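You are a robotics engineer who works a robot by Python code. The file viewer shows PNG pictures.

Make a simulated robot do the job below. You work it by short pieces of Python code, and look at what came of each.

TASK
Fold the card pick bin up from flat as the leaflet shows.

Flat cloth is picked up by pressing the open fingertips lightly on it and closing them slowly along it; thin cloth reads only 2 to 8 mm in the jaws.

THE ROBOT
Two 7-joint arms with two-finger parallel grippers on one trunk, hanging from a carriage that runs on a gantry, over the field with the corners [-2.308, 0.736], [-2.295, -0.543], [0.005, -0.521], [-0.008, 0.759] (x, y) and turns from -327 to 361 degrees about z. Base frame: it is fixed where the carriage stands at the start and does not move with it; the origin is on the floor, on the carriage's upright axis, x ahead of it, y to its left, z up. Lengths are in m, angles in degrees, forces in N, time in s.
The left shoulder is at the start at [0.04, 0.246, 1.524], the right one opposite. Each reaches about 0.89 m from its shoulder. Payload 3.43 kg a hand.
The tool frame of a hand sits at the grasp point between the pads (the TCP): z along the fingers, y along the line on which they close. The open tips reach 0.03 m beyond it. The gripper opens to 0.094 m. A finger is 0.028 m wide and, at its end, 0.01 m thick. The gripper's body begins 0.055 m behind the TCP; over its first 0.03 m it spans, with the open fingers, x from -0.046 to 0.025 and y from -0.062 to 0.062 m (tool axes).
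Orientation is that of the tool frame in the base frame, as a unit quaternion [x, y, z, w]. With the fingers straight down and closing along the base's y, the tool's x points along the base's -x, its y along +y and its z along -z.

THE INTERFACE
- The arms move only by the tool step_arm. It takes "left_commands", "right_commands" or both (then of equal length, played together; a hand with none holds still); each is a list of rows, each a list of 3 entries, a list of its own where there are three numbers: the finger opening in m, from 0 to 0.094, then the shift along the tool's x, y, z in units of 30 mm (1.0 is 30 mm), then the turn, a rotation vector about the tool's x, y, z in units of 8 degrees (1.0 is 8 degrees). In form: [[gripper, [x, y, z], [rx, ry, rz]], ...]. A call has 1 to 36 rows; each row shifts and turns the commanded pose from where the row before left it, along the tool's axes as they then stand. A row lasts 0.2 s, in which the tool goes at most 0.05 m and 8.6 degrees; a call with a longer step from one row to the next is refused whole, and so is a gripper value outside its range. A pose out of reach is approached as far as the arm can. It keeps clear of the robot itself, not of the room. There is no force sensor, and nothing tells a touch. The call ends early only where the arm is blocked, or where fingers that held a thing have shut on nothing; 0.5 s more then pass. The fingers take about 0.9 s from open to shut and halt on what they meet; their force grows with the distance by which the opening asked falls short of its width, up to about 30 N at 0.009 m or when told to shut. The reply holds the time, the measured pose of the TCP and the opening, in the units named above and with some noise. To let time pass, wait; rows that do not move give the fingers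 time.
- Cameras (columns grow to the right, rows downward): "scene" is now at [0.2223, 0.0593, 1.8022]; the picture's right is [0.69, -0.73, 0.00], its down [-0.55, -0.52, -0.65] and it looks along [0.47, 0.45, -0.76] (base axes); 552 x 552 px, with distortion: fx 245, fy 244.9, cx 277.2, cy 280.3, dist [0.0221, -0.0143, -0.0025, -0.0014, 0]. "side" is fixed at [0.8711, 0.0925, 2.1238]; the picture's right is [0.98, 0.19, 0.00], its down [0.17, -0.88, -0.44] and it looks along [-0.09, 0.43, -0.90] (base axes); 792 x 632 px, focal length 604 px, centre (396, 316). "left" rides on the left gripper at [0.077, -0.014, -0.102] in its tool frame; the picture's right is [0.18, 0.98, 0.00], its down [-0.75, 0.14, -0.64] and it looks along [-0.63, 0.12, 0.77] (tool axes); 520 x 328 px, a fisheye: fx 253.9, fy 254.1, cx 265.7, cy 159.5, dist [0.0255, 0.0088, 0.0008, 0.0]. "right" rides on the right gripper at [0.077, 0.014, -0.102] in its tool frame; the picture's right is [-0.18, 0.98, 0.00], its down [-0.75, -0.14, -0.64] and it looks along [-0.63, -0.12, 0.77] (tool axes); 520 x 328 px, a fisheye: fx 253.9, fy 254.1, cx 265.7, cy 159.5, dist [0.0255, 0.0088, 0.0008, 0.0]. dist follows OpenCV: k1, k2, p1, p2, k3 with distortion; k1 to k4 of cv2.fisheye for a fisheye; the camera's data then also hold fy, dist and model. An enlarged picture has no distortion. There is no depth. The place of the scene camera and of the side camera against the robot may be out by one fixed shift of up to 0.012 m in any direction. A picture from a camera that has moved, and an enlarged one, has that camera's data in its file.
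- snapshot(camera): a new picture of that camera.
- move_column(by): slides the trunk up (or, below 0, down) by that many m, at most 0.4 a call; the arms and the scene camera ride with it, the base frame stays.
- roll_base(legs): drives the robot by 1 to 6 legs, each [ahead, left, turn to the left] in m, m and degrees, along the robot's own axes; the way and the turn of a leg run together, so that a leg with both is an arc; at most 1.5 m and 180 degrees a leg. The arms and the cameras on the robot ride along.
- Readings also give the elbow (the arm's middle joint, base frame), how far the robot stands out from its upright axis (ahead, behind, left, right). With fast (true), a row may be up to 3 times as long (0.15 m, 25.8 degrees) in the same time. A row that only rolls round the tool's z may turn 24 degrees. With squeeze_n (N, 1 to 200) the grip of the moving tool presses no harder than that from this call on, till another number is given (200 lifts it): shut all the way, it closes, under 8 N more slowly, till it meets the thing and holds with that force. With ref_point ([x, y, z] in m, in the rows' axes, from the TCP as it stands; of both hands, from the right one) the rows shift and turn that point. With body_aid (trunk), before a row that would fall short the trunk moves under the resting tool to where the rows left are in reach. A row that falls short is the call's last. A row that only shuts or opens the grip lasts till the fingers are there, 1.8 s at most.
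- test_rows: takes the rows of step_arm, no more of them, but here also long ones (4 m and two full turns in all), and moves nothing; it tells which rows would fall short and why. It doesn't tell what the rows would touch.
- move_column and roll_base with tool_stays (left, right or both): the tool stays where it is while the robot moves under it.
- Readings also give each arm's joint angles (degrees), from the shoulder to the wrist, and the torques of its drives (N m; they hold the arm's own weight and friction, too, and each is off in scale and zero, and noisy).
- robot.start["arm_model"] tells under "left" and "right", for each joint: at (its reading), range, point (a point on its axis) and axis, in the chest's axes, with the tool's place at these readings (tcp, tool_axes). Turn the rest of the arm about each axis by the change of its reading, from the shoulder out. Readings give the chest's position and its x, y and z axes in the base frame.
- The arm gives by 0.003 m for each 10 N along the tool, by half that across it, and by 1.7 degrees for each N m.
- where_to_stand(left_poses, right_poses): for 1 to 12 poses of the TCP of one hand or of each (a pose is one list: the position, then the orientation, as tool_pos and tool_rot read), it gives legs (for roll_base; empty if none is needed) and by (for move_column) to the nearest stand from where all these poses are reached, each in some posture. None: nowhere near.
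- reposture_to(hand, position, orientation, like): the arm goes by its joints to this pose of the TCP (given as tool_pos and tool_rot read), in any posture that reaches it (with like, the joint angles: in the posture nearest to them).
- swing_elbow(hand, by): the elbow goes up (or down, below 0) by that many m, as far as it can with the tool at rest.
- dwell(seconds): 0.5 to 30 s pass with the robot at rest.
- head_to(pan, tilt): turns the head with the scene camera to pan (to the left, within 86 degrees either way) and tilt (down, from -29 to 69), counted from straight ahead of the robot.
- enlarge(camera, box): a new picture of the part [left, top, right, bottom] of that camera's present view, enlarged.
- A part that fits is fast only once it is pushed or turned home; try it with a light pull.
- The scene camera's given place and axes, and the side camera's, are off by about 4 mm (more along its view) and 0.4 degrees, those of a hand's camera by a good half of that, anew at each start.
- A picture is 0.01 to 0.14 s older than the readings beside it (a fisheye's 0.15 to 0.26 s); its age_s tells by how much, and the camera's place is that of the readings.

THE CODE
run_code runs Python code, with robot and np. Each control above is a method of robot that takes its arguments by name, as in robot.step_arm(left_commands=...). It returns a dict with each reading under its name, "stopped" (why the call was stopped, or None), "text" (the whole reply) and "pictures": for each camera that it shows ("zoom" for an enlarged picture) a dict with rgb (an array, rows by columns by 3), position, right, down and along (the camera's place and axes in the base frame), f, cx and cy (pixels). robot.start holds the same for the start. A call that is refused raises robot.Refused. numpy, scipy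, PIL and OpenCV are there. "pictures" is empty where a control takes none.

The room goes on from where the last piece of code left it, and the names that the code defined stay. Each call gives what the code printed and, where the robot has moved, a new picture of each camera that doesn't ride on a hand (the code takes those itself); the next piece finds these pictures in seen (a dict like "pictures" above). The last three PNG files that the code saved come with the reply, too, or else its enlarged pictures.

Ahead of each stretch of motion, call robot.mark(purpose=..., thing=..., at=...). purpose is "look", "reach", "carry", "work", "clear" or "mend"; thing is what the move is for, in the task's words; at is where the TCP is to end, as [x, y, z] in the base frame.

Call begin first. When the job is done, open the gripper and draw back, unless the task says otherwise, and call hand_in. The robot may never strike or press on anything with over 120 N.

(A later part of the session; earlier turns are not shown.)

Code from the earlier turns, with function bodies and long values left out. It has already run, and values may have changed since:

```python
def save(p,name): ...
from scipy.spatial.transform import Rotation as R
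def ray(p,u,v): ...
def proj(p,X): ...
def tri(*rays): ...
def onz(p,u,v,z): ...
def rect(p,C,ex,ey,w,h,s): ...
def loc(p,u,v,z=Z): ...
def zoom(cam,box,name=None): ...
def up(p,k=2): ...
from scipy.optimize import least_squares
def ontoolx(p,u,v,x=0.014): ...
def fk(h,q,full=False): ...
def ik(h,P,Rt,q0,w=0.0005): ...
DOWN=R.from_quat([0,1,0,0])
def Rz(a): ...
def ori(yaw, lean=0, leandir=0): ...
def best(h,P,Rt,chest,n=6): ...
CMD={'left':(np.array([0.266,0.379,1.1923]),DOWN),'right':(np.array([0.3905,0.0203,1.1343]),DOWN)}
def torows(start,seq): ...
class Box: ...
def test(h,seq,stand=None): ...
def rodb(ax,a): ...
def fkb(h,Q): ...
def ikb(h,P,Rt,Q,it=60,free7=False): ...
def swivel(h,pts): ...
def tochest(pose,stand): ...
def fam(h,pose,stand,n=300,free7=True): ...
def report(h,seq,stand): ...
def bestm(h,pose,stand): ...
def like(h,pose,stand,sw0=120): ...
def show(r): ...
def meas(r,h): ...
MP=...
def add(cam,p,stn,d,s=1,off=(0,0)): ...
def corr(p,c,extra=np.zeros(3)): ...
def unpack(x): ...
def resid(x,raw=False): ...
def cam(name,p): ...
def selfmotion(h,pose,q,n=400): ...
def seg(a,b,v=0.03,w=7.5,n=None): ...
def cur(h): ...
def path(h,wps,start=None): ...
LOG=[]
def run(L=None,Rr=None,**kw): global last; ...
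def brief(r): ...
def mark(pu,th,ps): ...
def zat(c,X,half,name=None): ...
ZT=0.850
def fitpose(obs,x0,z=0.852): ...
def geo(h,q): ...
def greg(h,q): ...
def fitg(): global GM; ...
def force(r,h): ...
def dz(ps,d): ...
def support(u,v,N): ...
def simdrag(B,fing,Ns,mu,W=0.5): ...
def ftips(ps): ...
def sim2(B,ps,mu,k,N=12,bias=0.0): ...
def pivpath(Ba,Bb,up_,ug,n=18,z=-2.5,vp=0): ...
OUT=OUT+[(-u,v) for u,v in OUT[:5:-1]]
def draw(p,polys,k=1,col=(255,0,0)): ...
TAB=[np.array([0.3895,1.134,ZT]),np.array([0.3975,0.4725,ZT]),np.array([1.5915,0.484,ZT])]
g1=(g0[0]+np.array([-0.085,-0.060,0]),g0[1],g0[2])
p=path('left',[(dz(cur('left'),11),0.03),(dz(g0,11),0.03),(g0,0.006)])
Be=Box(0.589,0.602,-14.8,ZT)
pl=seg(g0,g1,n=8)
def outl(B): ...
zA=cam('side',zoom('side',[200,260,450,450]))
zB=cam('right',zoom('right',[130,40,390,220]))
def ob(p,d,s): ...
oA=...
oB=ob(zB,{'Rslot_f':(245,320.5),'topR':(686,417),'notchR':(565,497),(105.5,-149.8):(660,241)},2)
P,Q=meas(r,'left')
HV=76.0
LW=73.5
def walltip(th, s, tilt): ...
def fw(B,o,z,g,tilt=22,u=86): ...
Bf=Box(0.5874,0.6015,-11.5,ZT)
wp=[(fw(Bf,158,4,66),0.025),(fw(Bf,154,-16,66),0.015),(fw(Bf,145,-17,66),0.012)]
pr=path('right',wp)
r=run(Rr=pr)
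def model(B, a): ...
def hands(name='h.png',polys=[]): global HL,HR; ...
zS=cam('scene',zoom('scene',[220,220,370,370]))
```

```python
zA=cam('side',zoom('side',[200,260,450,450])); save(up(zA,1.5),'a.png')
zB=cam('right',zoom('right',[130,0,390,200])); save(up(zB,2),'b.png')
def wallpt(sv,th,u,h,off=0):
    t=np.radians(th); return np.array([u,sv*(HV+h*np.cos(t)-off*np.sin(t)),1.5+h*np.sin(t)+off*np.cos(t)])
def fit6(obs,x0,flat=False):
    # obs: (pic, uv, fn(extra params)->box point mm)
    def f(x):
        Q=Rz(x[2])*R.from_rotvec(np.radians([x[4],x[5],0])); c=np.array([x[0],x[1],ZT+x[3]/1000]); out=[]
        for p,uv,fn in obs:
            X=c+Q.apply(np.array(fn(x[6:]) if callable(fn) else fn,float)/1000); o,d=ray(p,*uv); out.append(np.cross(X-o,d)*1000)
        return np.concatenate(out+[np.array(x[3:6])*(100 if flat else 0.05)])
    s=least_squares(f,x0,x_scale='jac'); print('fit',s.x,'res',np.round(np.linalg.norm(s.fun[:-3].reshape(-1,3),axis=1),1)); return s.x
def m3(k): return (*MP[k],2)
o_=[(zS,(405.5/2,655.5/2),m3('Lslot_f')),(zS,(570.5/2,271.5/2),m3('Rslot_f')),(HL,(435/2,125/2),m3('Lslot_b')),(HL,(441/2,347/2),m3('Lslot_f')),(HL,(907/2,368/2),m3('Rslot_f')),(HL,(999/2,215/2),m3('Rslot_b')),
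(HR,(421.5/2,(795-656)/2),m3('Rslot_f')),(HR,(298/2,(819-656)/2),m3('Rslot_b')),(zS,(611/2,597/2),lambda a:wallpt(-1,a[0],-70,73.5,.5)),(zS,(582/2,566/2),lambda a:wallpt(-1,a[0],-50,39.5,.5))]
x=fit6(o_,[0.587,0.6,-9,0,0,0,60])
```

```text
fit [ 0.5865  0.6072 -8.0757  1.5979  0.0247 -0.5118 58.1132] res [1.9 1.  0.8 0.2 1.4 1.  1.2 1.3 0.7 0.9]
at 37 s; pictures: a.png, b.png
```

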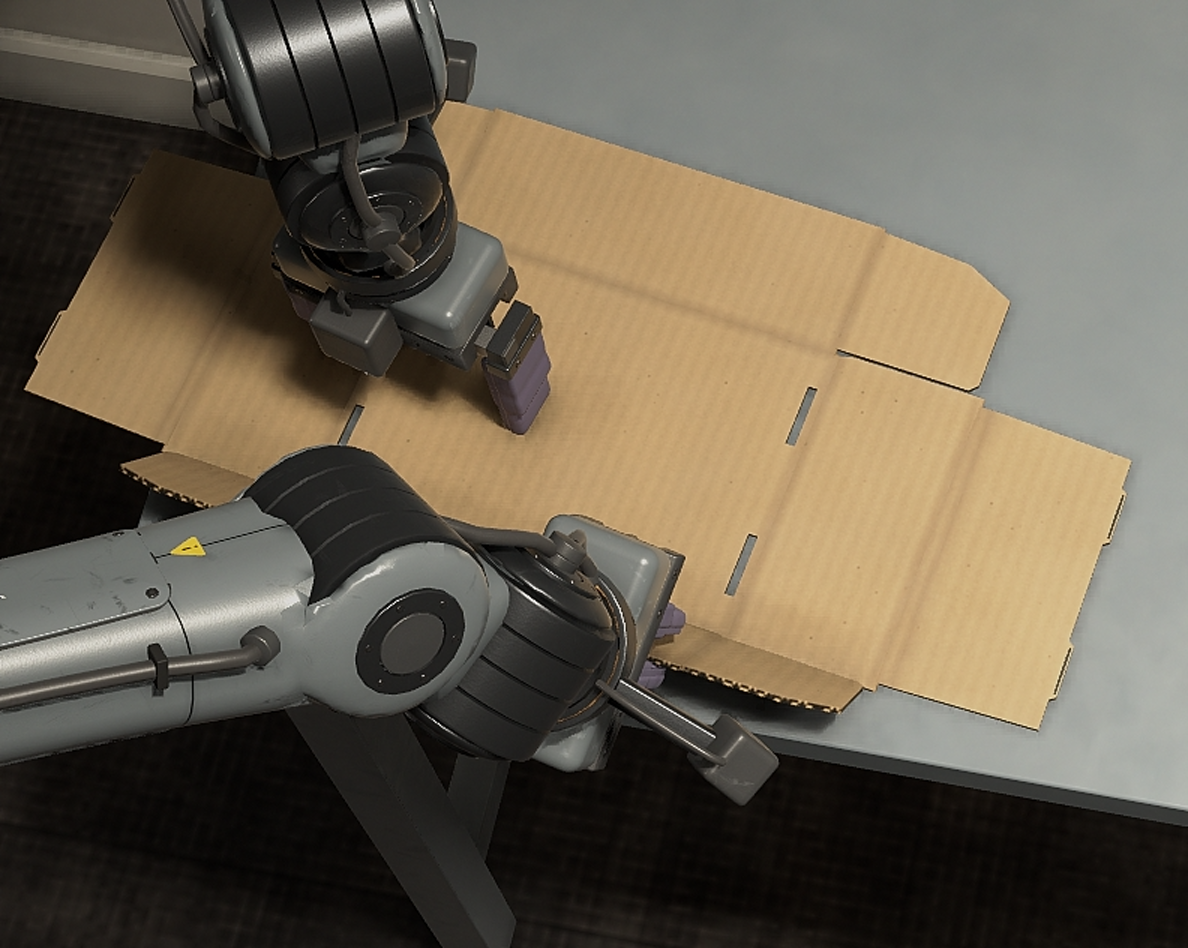

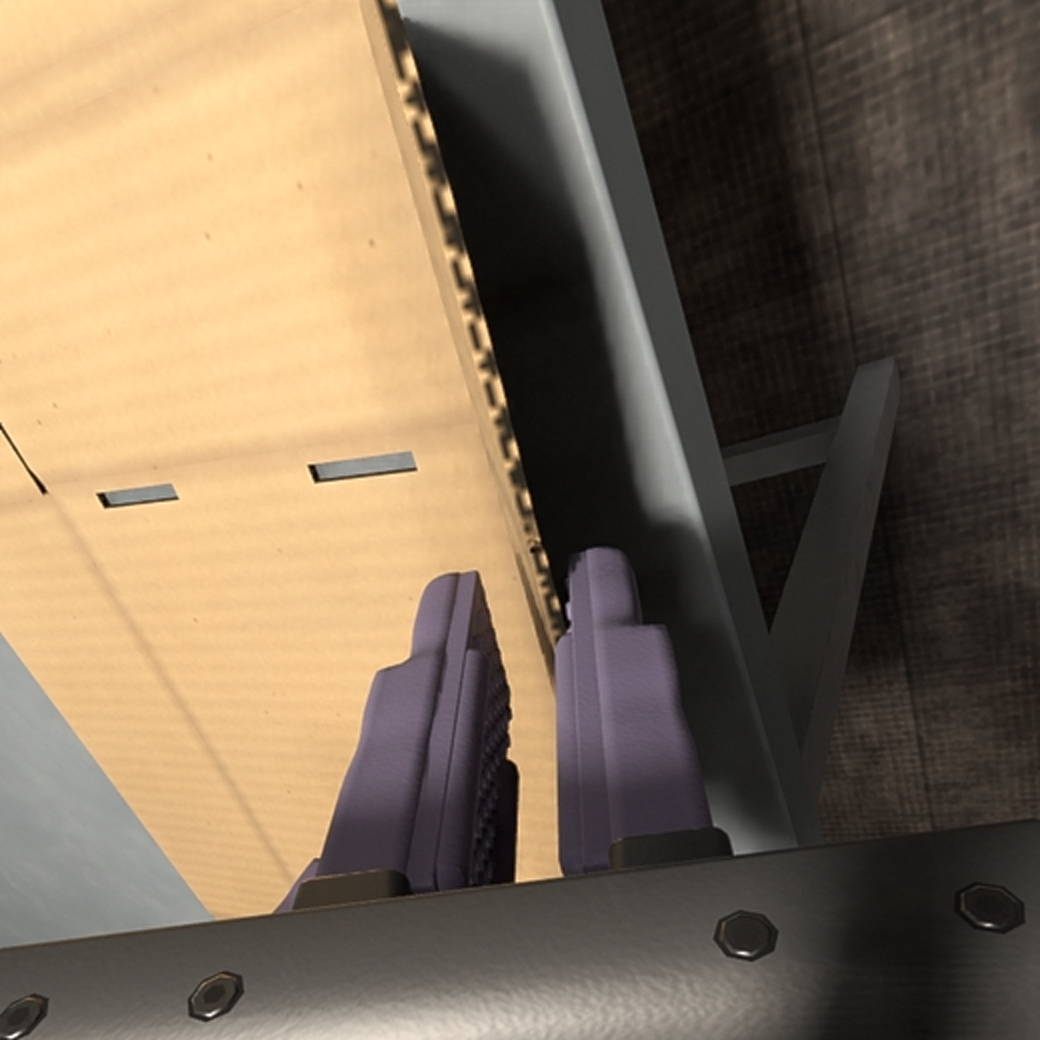

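```python
Bf=Box(0.5866,0.607,-8.1,ZT)
def pinch(B,sv,th,u=86,h=51,lu=0,g=0):
    # tool lies in the wall's plane
    q=B.R*R.from_euler('x',-sv*(90-th),degrees=True)*R.from_euler('y',lu,degrees=True)*Rz(180)*DOWN
    return (B.p(*wallpt(sv,th,u,h))-q.apply([0,0,.03]),q,g/1000)
def bw(B,o,z,g,tilt=22,u=88,lu=12): return B.tip(u,o,z,90,lu=lu,lv=tilt,g=g,ty=-g/2)
def lerpB(A,B,t): return Box(*(A.c[:2]*(1-t)+B.c[:2]*t),A.ang*(1-t)+B.ang*t,ZT)
print(Bf.inv(meas(r,'right')[0]),Bf.inv(pinch(Bf,-1,60)[0]))
for B1 in (Box(0.485,0.577,-112,ZT),Box(0.48,0.562,-102,ZT)):
    car=[pinch(lerpB(Bf,B1,t),-1,60+25*t) for t in np.linspace(0,1,6)]
    back=[bw(B1,100,100,80,10),bw(B1,160,10,80),bw(B1,155,-17,80),bw(B1,145,-17,80),bw(B1,*walltip(35,15,22),80),bw(B1,*walltip(68,24,22),80),bw(B1,50,48,80,10)]
    print(B1.ang,[np.round(B1.p(u,143,0),3) for u in (70,105)])
    print(' pinch overfold',test('right',car+[pinch(B1,-1,t) for t in (95,105,115,125)])['text'])
    print(' push',test('right',car+[B1.tip(86,-50,48,90,lu=5,lv=-5,g=50,ty=25)]+back)['text'])
    print(' L',test('left',[lerpB(Bf,B1,t).tip(-60,0,12,180,g=94) for t in np.linspace(0,1,6)])['text'])
```

```text
[  82.1481 -114.4672   77.6   ] [  86.     -116.5      71.6481]
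-112 [array([0.591, 0.459, 0.85 ]), array([0.578, 0.426, 0.85 ])]
 pinch overfold every row is in reach
 push every row is in reach
 L every row is in reach
-102 [array([0.605, 0.464, 0.85 ]), array([0.598, 0.43 , 0.85 ])]
 pinch overfold every row is in reach
 push every row is in reach
 L every row is in reach
at 37 s; pictures: scene, side
```

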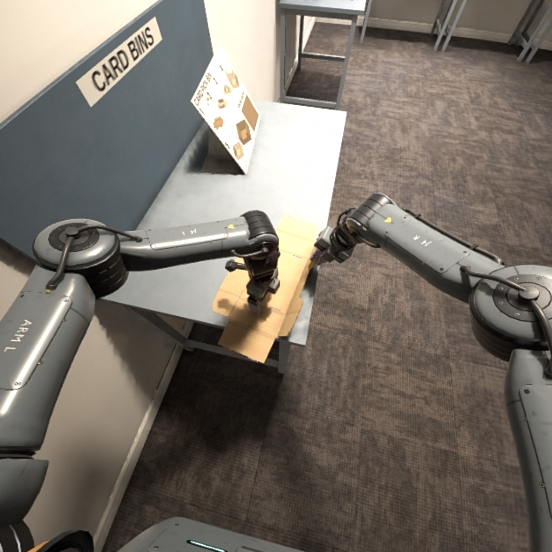

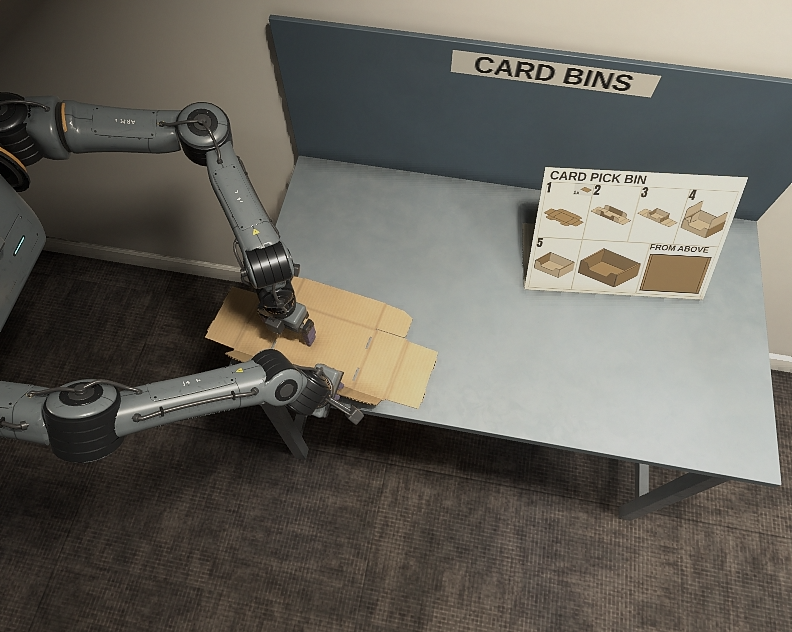

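```python
pr=seg(cur('right'),pinch(Bf,-1,60,g=7),n=2)+[pinch(Bf,-1,60,g=0)]
mark('reach','front wall',pr[-1]); r=run(Rr=pr); print(force(r,'right'))
zB=cam('right',zoom('right',[130,0,390,200])); zL=cam('left',zoom('left',[380,170,520,320])); save(np.hstack([up(zB,1.5),up(zL,1.5)]),'b.png')
```

```text
t 37.9 chest [-0.0076, 0.4886, 1.2922]
left [0.5138 0.6247 0.8841] err mm [ 2.7 -0.6  6.3] deg [ 0.2 -0.1  0.6] g 0.094 
   q [81.6, 21.0, -103.0, 78.4, -72.8, -4.6, 41.7] tq [14.74, -0.29, 5.33, 0.76, 0.28, 0.79, -0.33] elb [0.3451, 0.8408, 1.2392]
right [0.6549 0.4786 0.9224] err mm [-0.4 -0.9  0.8] deg [ 0.2 -0.1  0. ] g 0.0019 
   q [88.3, 8.4, -122.7, 50.1, -32.6, 32.8, -20.0] tq [26.68, 0.52, 5.94, -4.29, 1.27, -0.41, -0.03] elb [0.3777, 0.2317, 1.2634]
(array([-5.5, -2.4,  0.7]), array([ 1.43,  0.58,  0.32, -1.71,  1.27, -0.69, -0.24]))
at 38 s; pictures: scene, side, b.png
```

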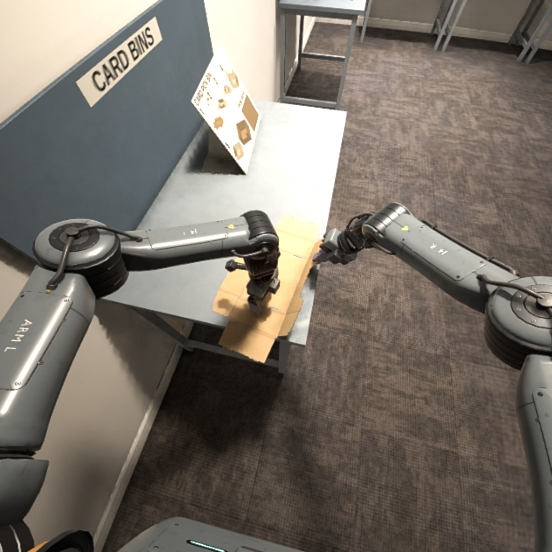

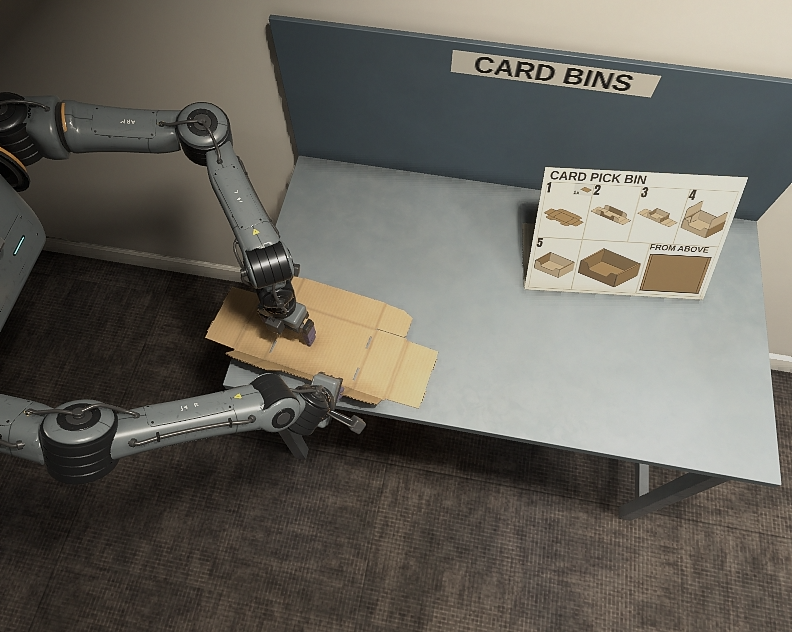

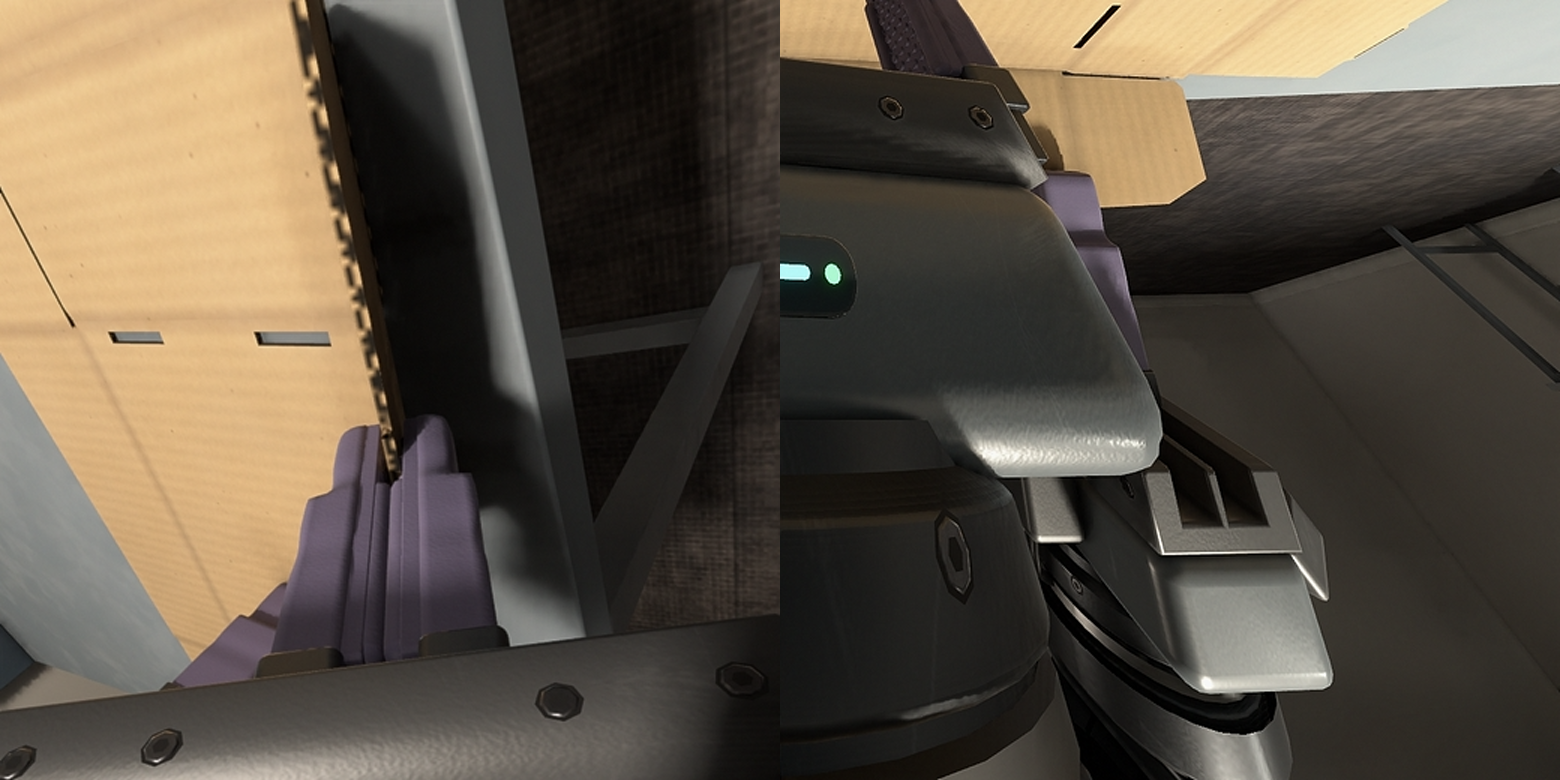

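```python
B1=Box(0.484,0.568,-105,ZT)
N=20; ts=np.arange(1,N+1)/N; ts=0.5*ts+0.5*(3*ts**2-2*ts**3)
R0=cur('right')
pr=[R0]+[dz(pinch(lerpB(Bf,B1,t),-1,60+25*t),2.5*min(1,8*t,8*(1-t))) for t in ts]+[pinch(B1,-1,t) for t in (91,97,103,108,111)]
L0=dz(cur('left'),18); pl=[L0]
for t in ts:
    Bx=lerpB(Bf,B1,t); pl.append(Bx.tip(-77+19*t,7*(1-t),18,180-6.7*(1-t),g=94))
pl+=[pl[-1]]*3+[B1.tip(-58,0,z,180,g=94) for z in (12,6,0,-4.5)]
print(test('left',pl)['text'],test('right',pr)['text'],max(np.linalg.norm(x[2])*8 for x in torows(CMD['right'],pr)))
mark('carry','card blank',pr[-1]); r=run(L=pl,Rr=pr); print(force(r,'left'),force(r,'right'))
hands(polys=model(B1,{'F':111}))
```

```text
every row is in reach every row is in reach 6.241874164082975
t 43.7 chest [-0.0083, 0.4887, 1.2901]
left [0.4995 0.622  0.8823] err mm [ 0.5 -2.   6.8] deg [0.1 0.2 0.2] g 0.0936 
   q [91.3, 18.9, -119.0, 84.7, -61.6, 3.8, -40.0] tq [14.29, 0.89, 5.26, -2.25, 1.16, -0.5, -0.09] elb [0.3502, 0.8306, 1.2832]
right [0.4158 0.496  0.9296] err mm [-0.6 -1.1  2.5] deg [-0.2 -0.1 -0.3] g 0.002 
   q [91.5, 8.4, -112.4, 83.1, -67.5, 25.0, 92.3] tq [19.76, 0.2, 7.33, -0.88, 1.14, -0.03, 0.04] elb [0.3791, 0.2311, 1.2873]
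(array([-5.7,  2.9, 18.7]), array([-7.97,  0.89, -2.11, -1.57,  1.43, -0.82, -0.09])) (array([ 1.1, -2.7,  5.8]), array([-2.94,  0.07, -1.05, -0.  ,  0.72,  0.1 ,  0.19]))
at 44 s; pictures: scene, side, h.png
```

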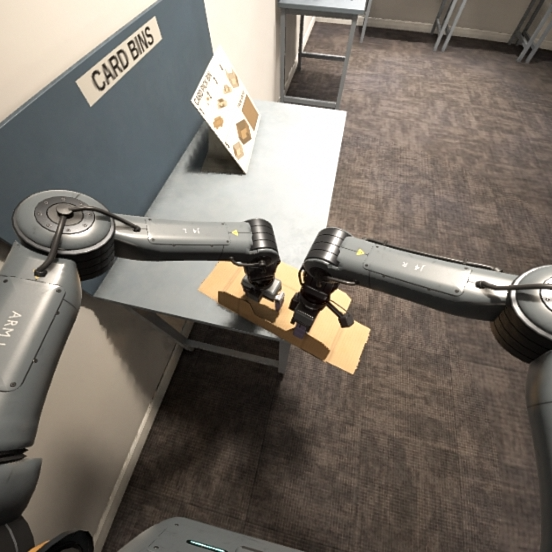

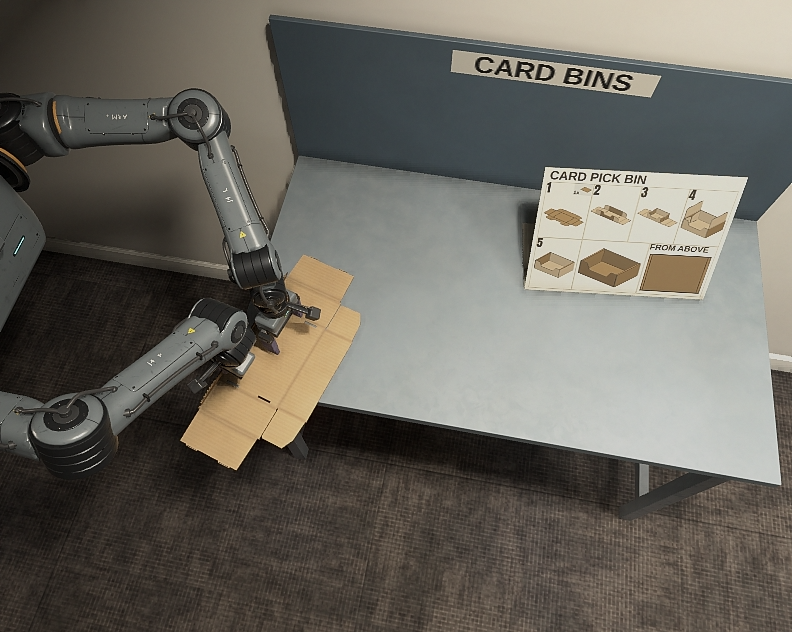

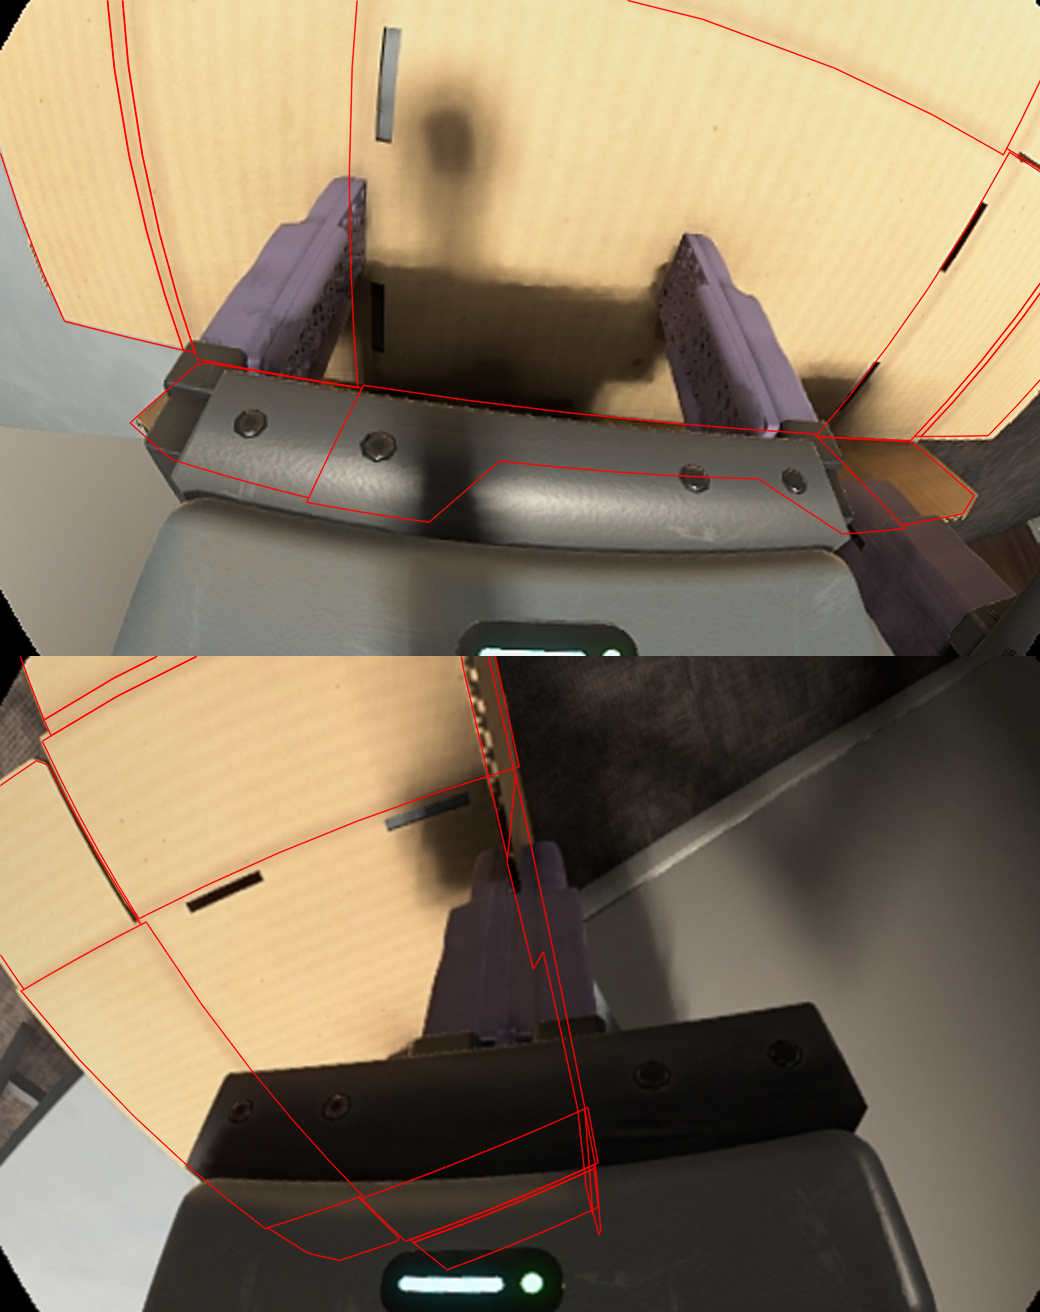

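```python
zS0=cam('scene',zoom('scene',[190,230,380,400]))
pr=[pinch(B1,-1,111,g=80)]
mark('clear','front wall',pr[-1]); r=run(Rr=pr)
hands(polys=model(B1,{'F':90})[:3])
zS=cam('scene',zoom('scene',[190,230,380,400])); save(np.hstack([draw(zS0,model(B1,{'F':110})[:3],1.5),draw(zS,model(B1,{'F':90})[:3],1.5)]),'a.png')
```

```text
t 45.5 chest [-0.0084, 0.4889, 1.2896]
left [0.4995 0.622  0.8822] err mm [ 0.5 -2.   6.7] deg [0.1 0.2 0.2] g 0.0938 
   q [91.3, 18.8, -119.0, 84.6, -61.7, 3.9, -40.0] tq [15.18, 1.63, 4.68, -1.48, 0.76, -0.21, -0.07] elb [0.3509, 0.8328, 1.2824]
right [0.4168 0.497  0.9291] err mm [ 0.4 -0.1  2. ] deg [-0.1  0.2 -0.2] g 0.0803 
   q [91.2, 8.2, -112.4, 82.6, -67.6, 25.2, 92.0] tq [23.46, 0.11, 7.6, -2.22, 0.24, 0.18, -0.03] elb [0.378, 0.2351, 1.2871]
at 46 s; pictures: scene, side, h.png, a.png
```

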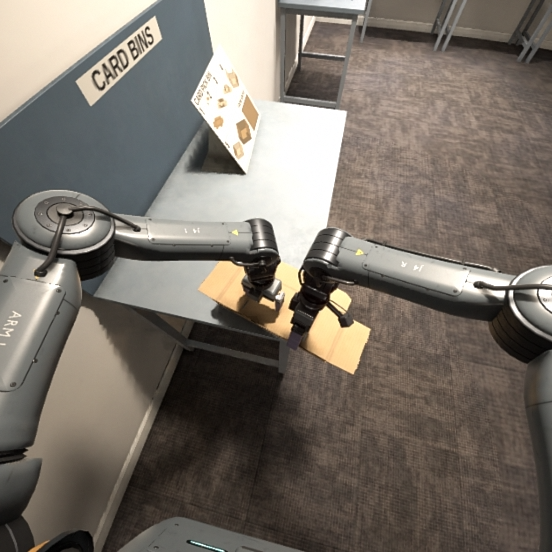

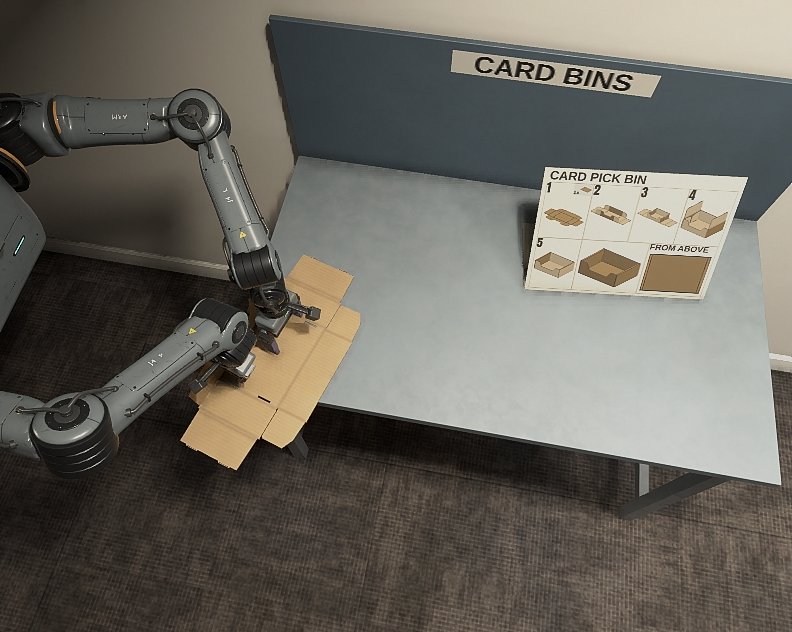

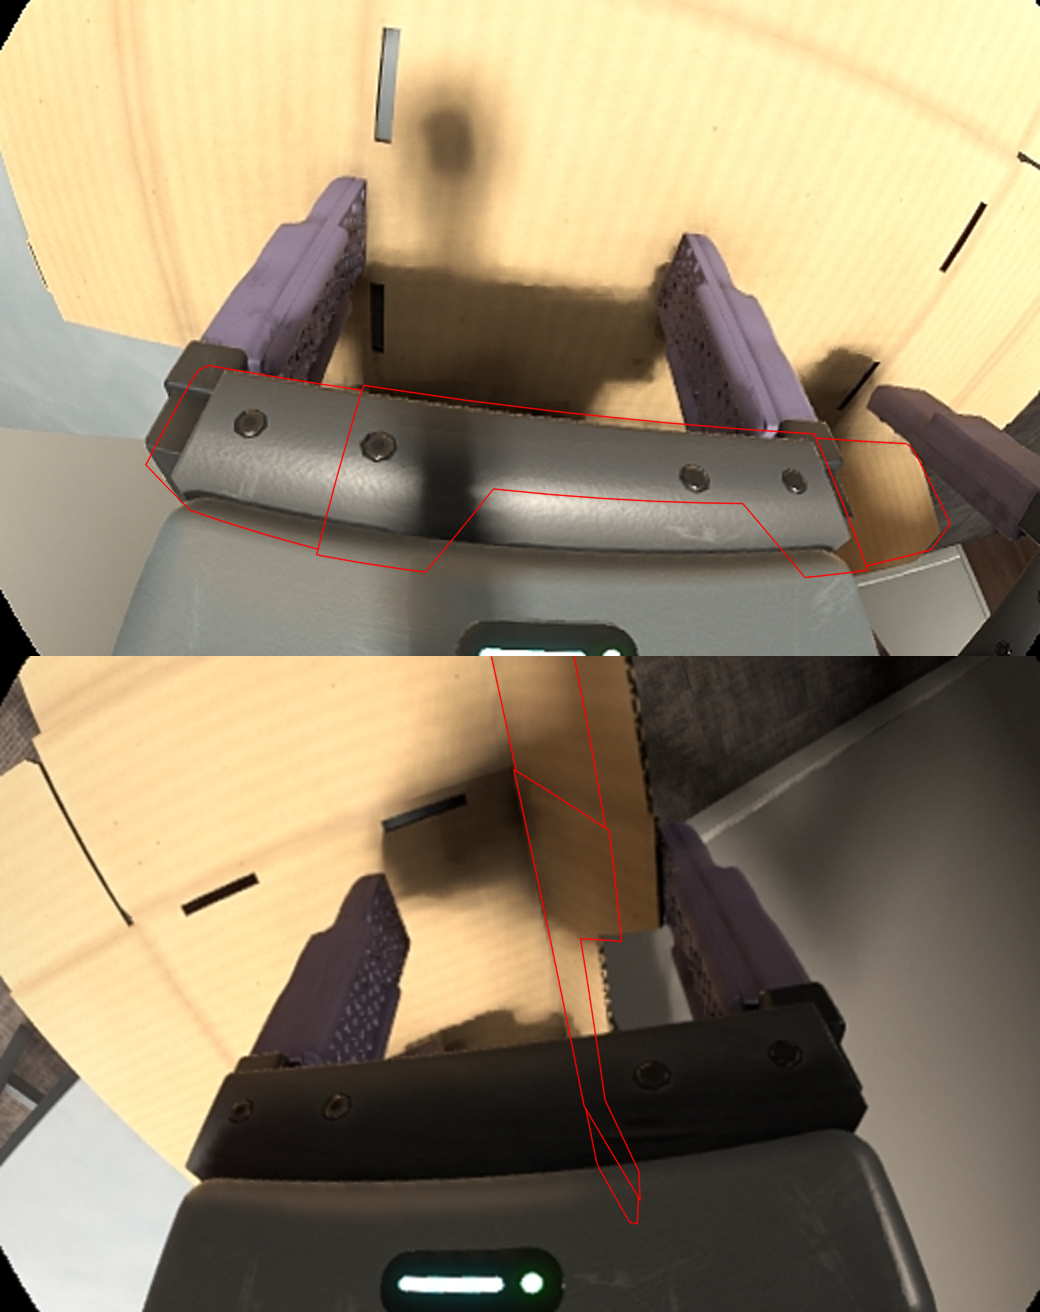

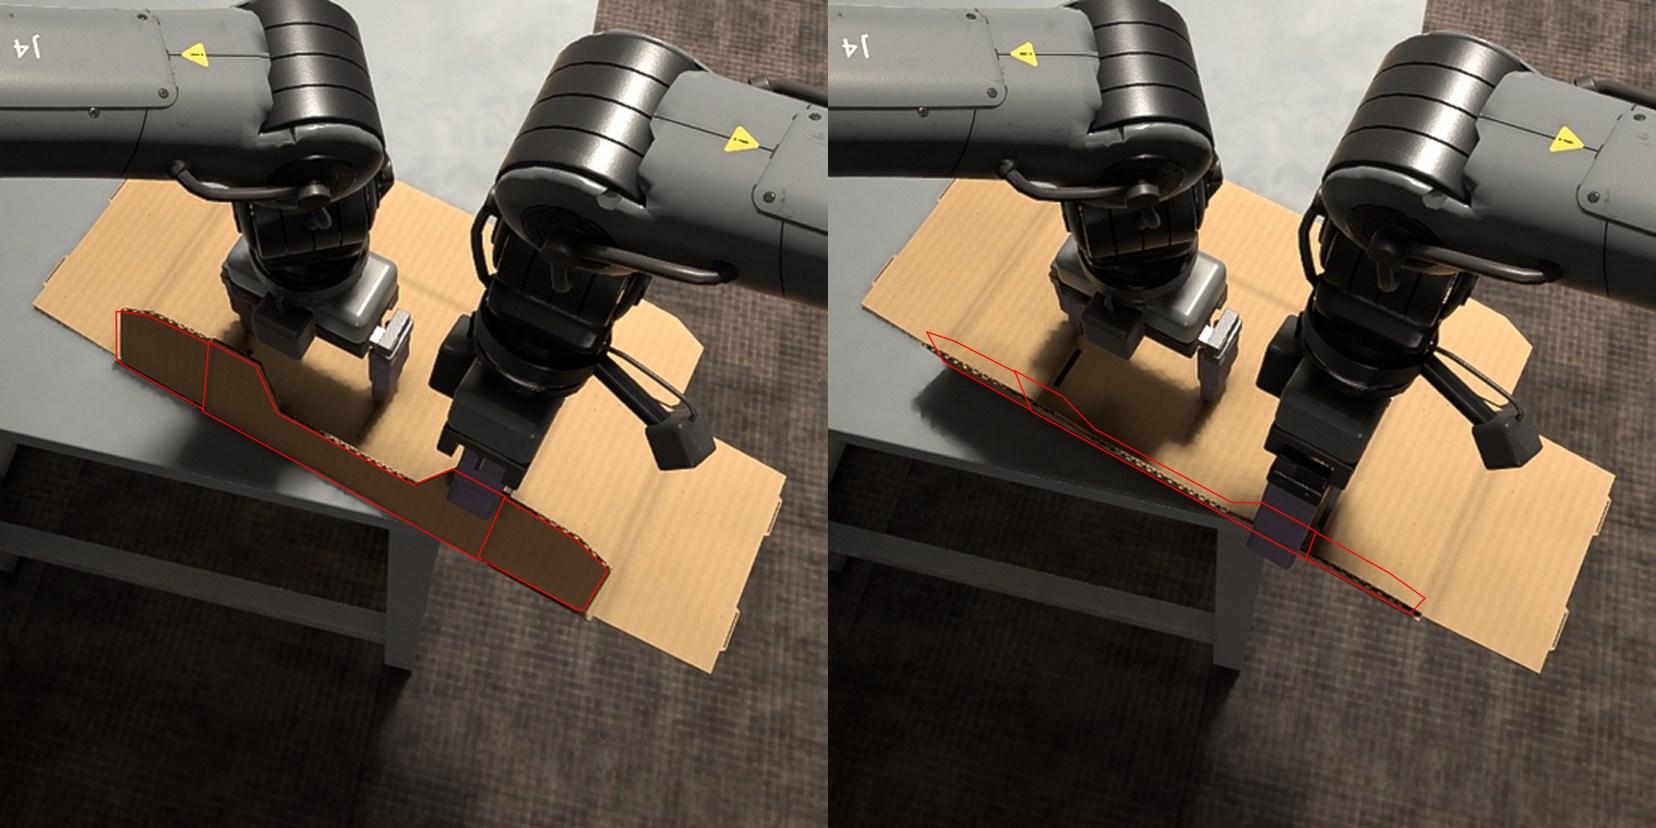

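```python
zB=cam('right',zoom('right',[270,40,390,170])); save(up(zB,2),'b.png')
def hl(u,v): return (HL,(u/2,v/2))
def hr(u,v): return (HR,(u/2,(v-656)/2))
o_=[(*hl(388.5,85),m3('Lslot_b')),(*hl(377.5,318),m3('Lslot_f')),(*hl(964,237),m3('Rslot_b')),(*hl(859,386),m3('Rslot_f')),(*hr(425,812),m3('Rslot_f')),(*hr(220,894),m3('Rslot_b')),
(*hr(661,927),lambda a:wallpt(-1,a[0],70,73.5)),(*hr(603,938),lambda a:wallpt(-1,a[0],50,39.5)),(zS,((922-828)/1.5,346/1.5),lambda a:wallpt(-1,a[0],-177.3,55.7)),(zS,((861-828)/1.5,307/1.5),m3('Lin_f')),(zS,((1539-828)/1.5,672/1.5),m3('Rin_f')),(zS,((1616-828)/1.5,475/1.5),m3('Rin_b'))]
x=fit6(o_,[0.484,0.568,-105,0,0,0,80])
```

```text
fit [   0.4851    0.5658 -105.3302    0.8741   -0.6428   -1.2941   77.6438] res [2.3 2.1 1.  1.8 2.  2.4 1.2 2.  1.5 0.4 1.4 0.7]
at 46 s; pictures: b.png
```

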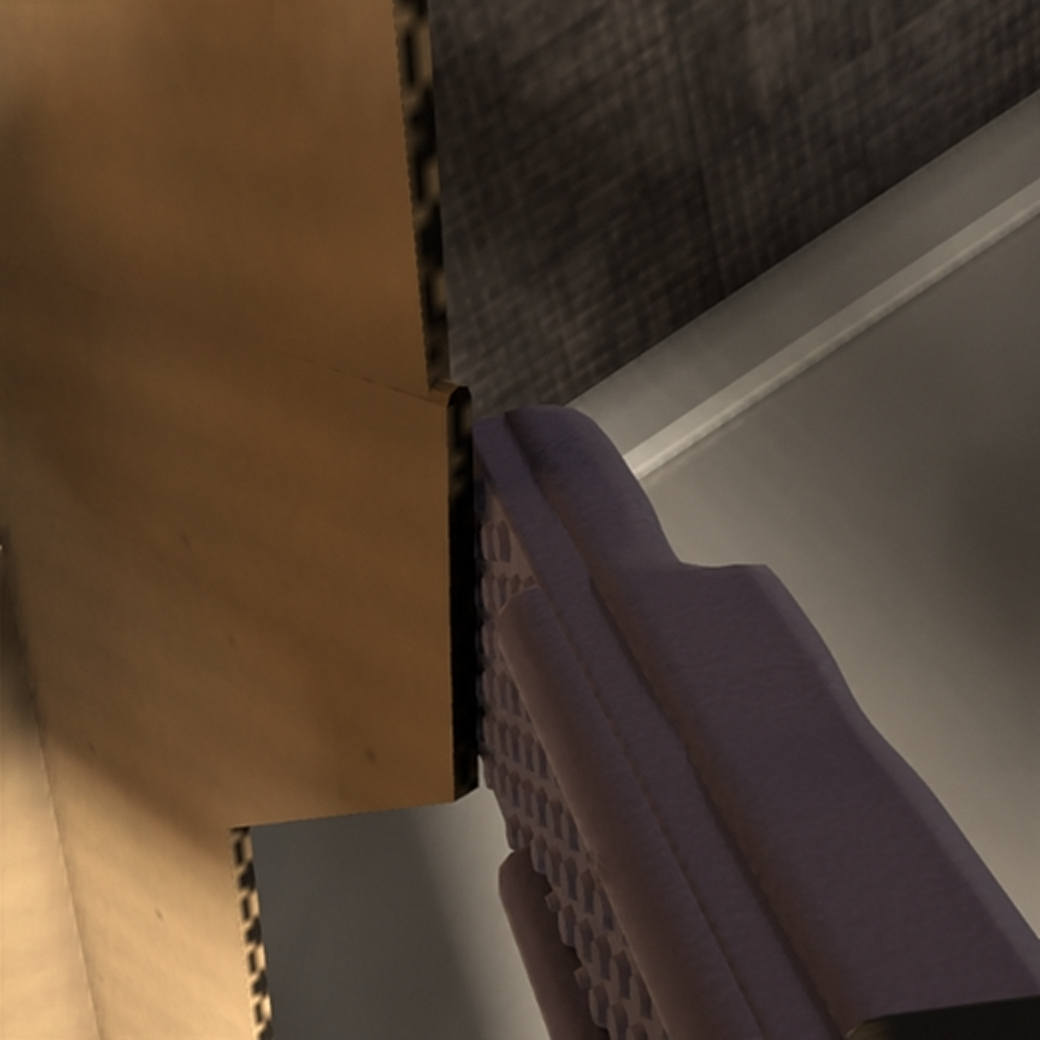

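```python
B1=Box(0.485,0.5665,-105.2,ZT)
pr=path('right',[(B1.tip(86,-122,48,90,lu=0,lv=0,g=90,ty=45),0.015)])
mark('work','front wall',pr[-1]); r=run(Rr=pr)
hands(polys=model(B1,{'F':70})[:3])
zS=cam('scene',zoom('scene',[190,230,380,400])); save(draw(zS,model(B1,{'F':70})[:3],2),'a.png')
```

```text
t 46.6 chest [-0.0083, 0.489, 1.2896]
left [0.4996 0.622  0.8822] err mm [ 0.6 -2.   6.7] deg [0.1 0.2 0.2] g 0.0938 
   q [91.3, 18.8, -119.0, 84.6, -61.7, 3.9, -40.0] tq [15.0, 1.7, 4.58, -1.55, 0.89, -0.28, -0.11] elb [0.3509, 0.8328, 1.2824]
right [0.3887 0.5039 0.9289] err mm [0.6 0.2 0.9] deg [-0.1 -0.2 -0.2] g 0.0905 
   q [94.0, 7.2, -112.0, 101.3, -68.4, -0.3, 110.2] tq [20.61, 0.34, 7.98, -0.98, 0.04, 0.16, -0.03] elb [0.3788, 0.239, 1.3032]
at 47 s; pictures: scene, side, h.png, a.png
```

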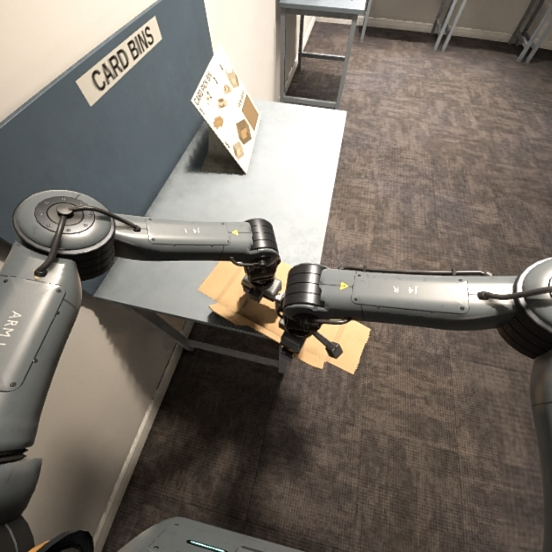

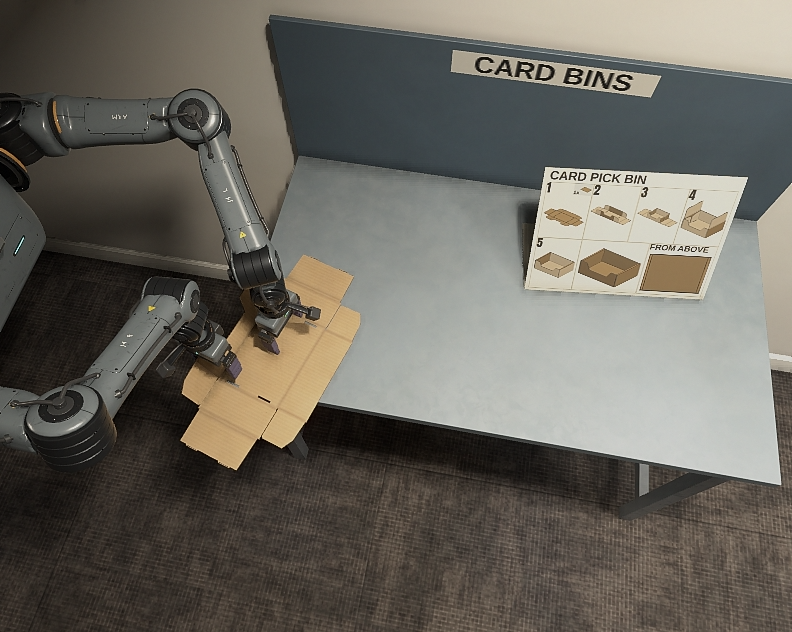

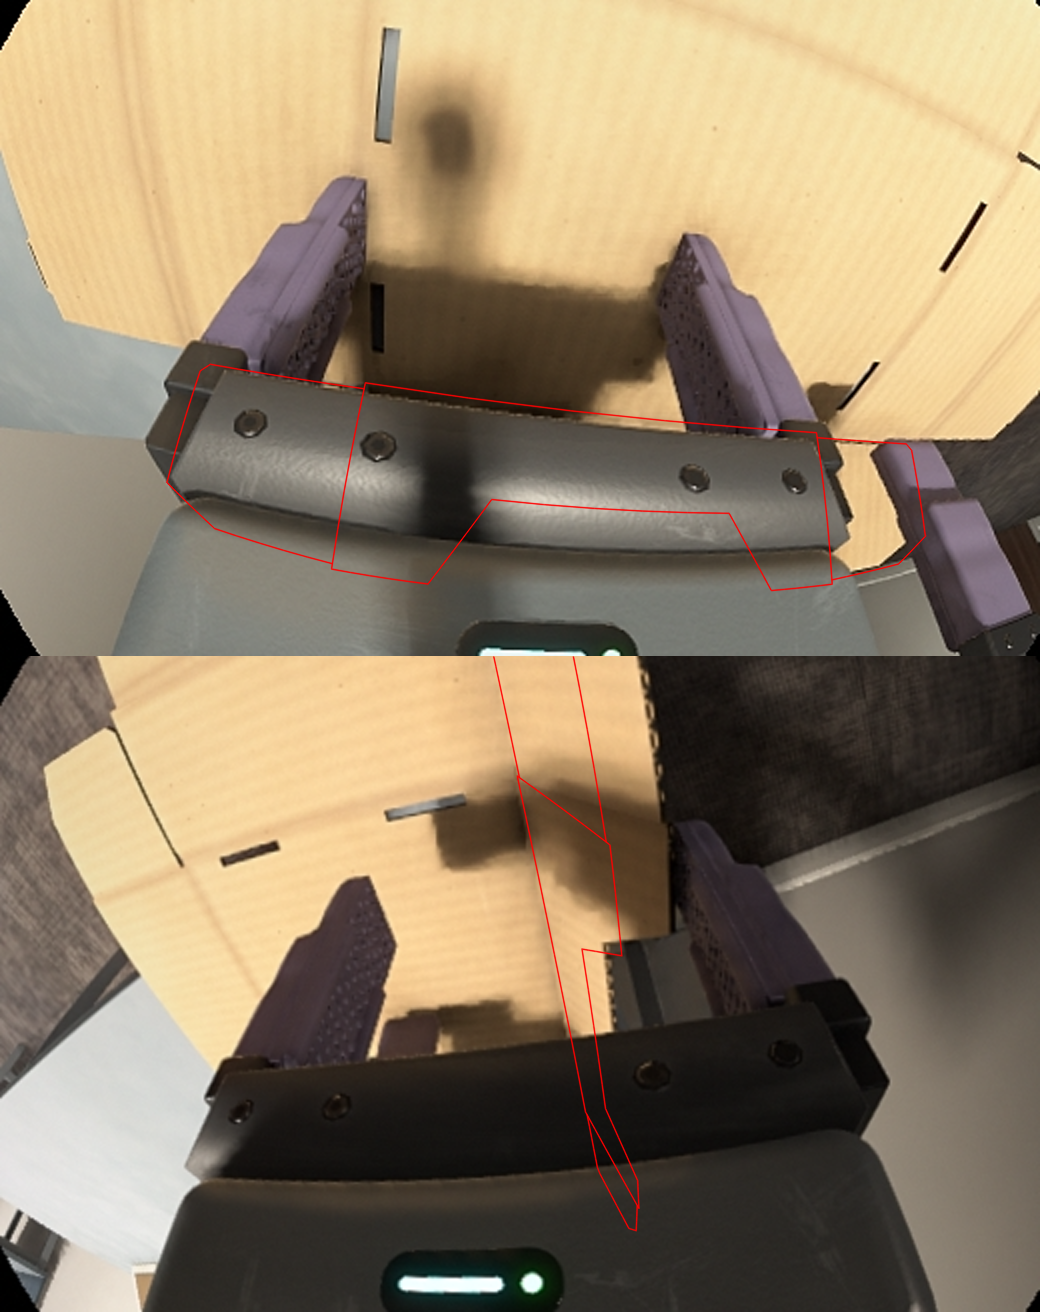

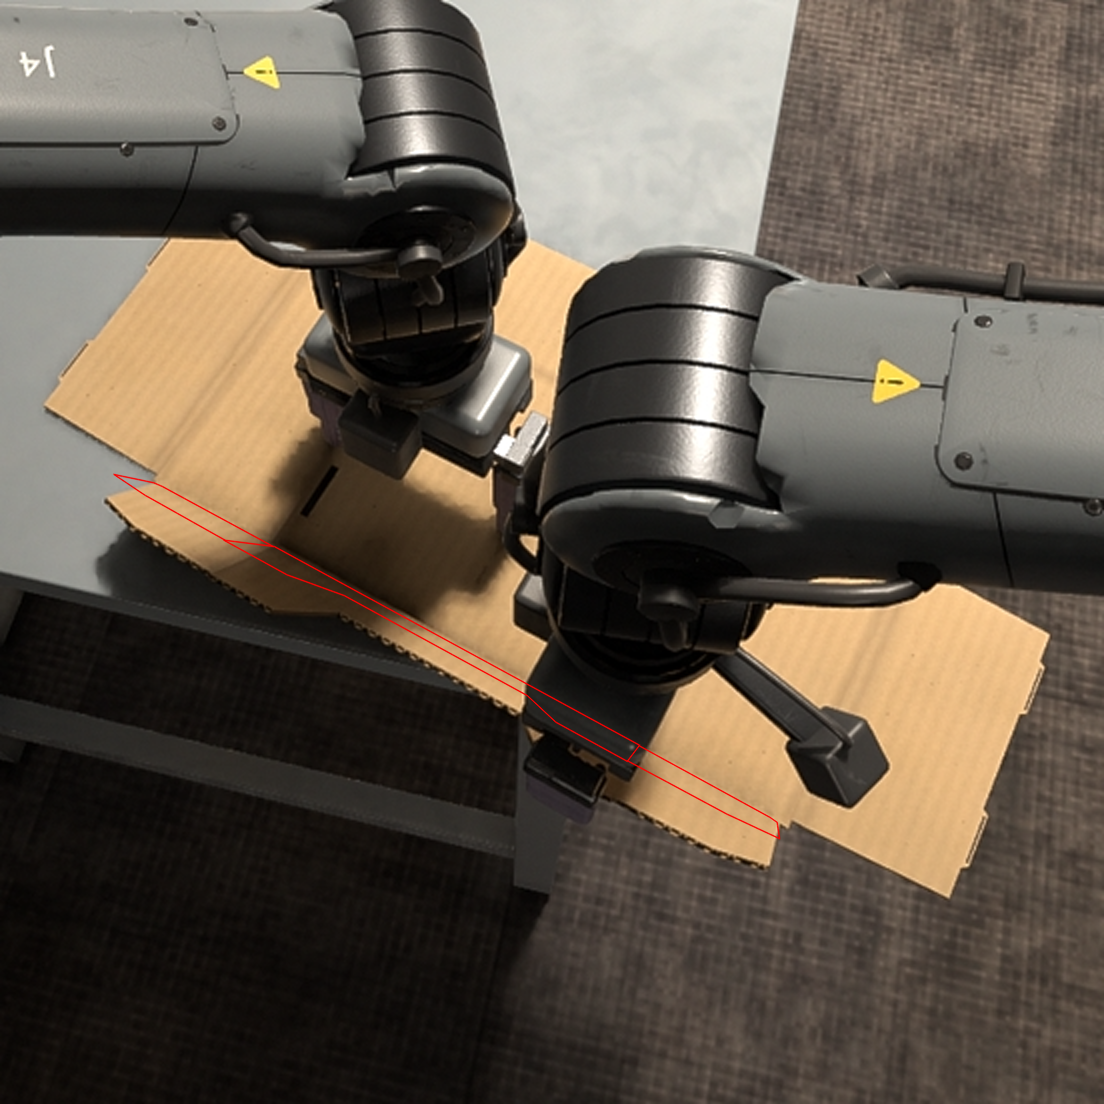

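```python
zB=cam('right',zoom('right',[290,60,380,160])); save(up(zB,2),'b.png')
o_=[(*hl(388.5,85),m3('Lslot_b')),(*hl(377.5,318),m3('Lslot_f')),(*hl(964,237),m3('Rslot_b')),(*hl(859,386),m3('Rslot_f')),(*hr(425,808),m3('Rslot_f')),(*hr(250,854),m3('Rslot_b')),
(*hr(671,933),lambda a:wallpt(-1,a[0],70,73.5)),(*hr(607,942),lambda a:wallpt(-1,a[0],50,39.5)),(zS,(106/2,501/2),lambda a:wallpt(-1,a[0],-177.3,55.7)),(zS,(768/2,866/2),lambda a:wallpt(-1,a[0],177.3,55.7)),(zS,(44/2,409/2),m3('Lin_f')),(zS,(949/2,897/2),m3('Rin_f')),(zS,(1051/2,634/2),m3('Rin_b'))]
x=fit6(o_,[0.484,0.568,-105,0,0,0,60]); print(force(r,'right'),force(LOG[-2],'right'))
zA=cam('side',zoom('side',[160,320,290,480])); save(up(zA,1.5),'a.png')
```

```text
fit [   0.4853    0.5652 -105.3022    1.1643   -0.1526   -0.8914   55.0841] res [2.1 1.7 0.5 1.  1.9 2.  0.9 1.1 1.  0.1 0.2 1.1 0.8]
(array([ 0.5,  1.3, -0.4]), array([ 0.24, -0.08, -0.58, -0.67, -0.35,  0.3 , -0.03])) (array([-0.1,  1. , -1.3]), array([ 0.73,  0.  , -0.77, -1.36, -0.18,  0.31,  0.12]))
at 47 s; pictures: b.png, a.png
```

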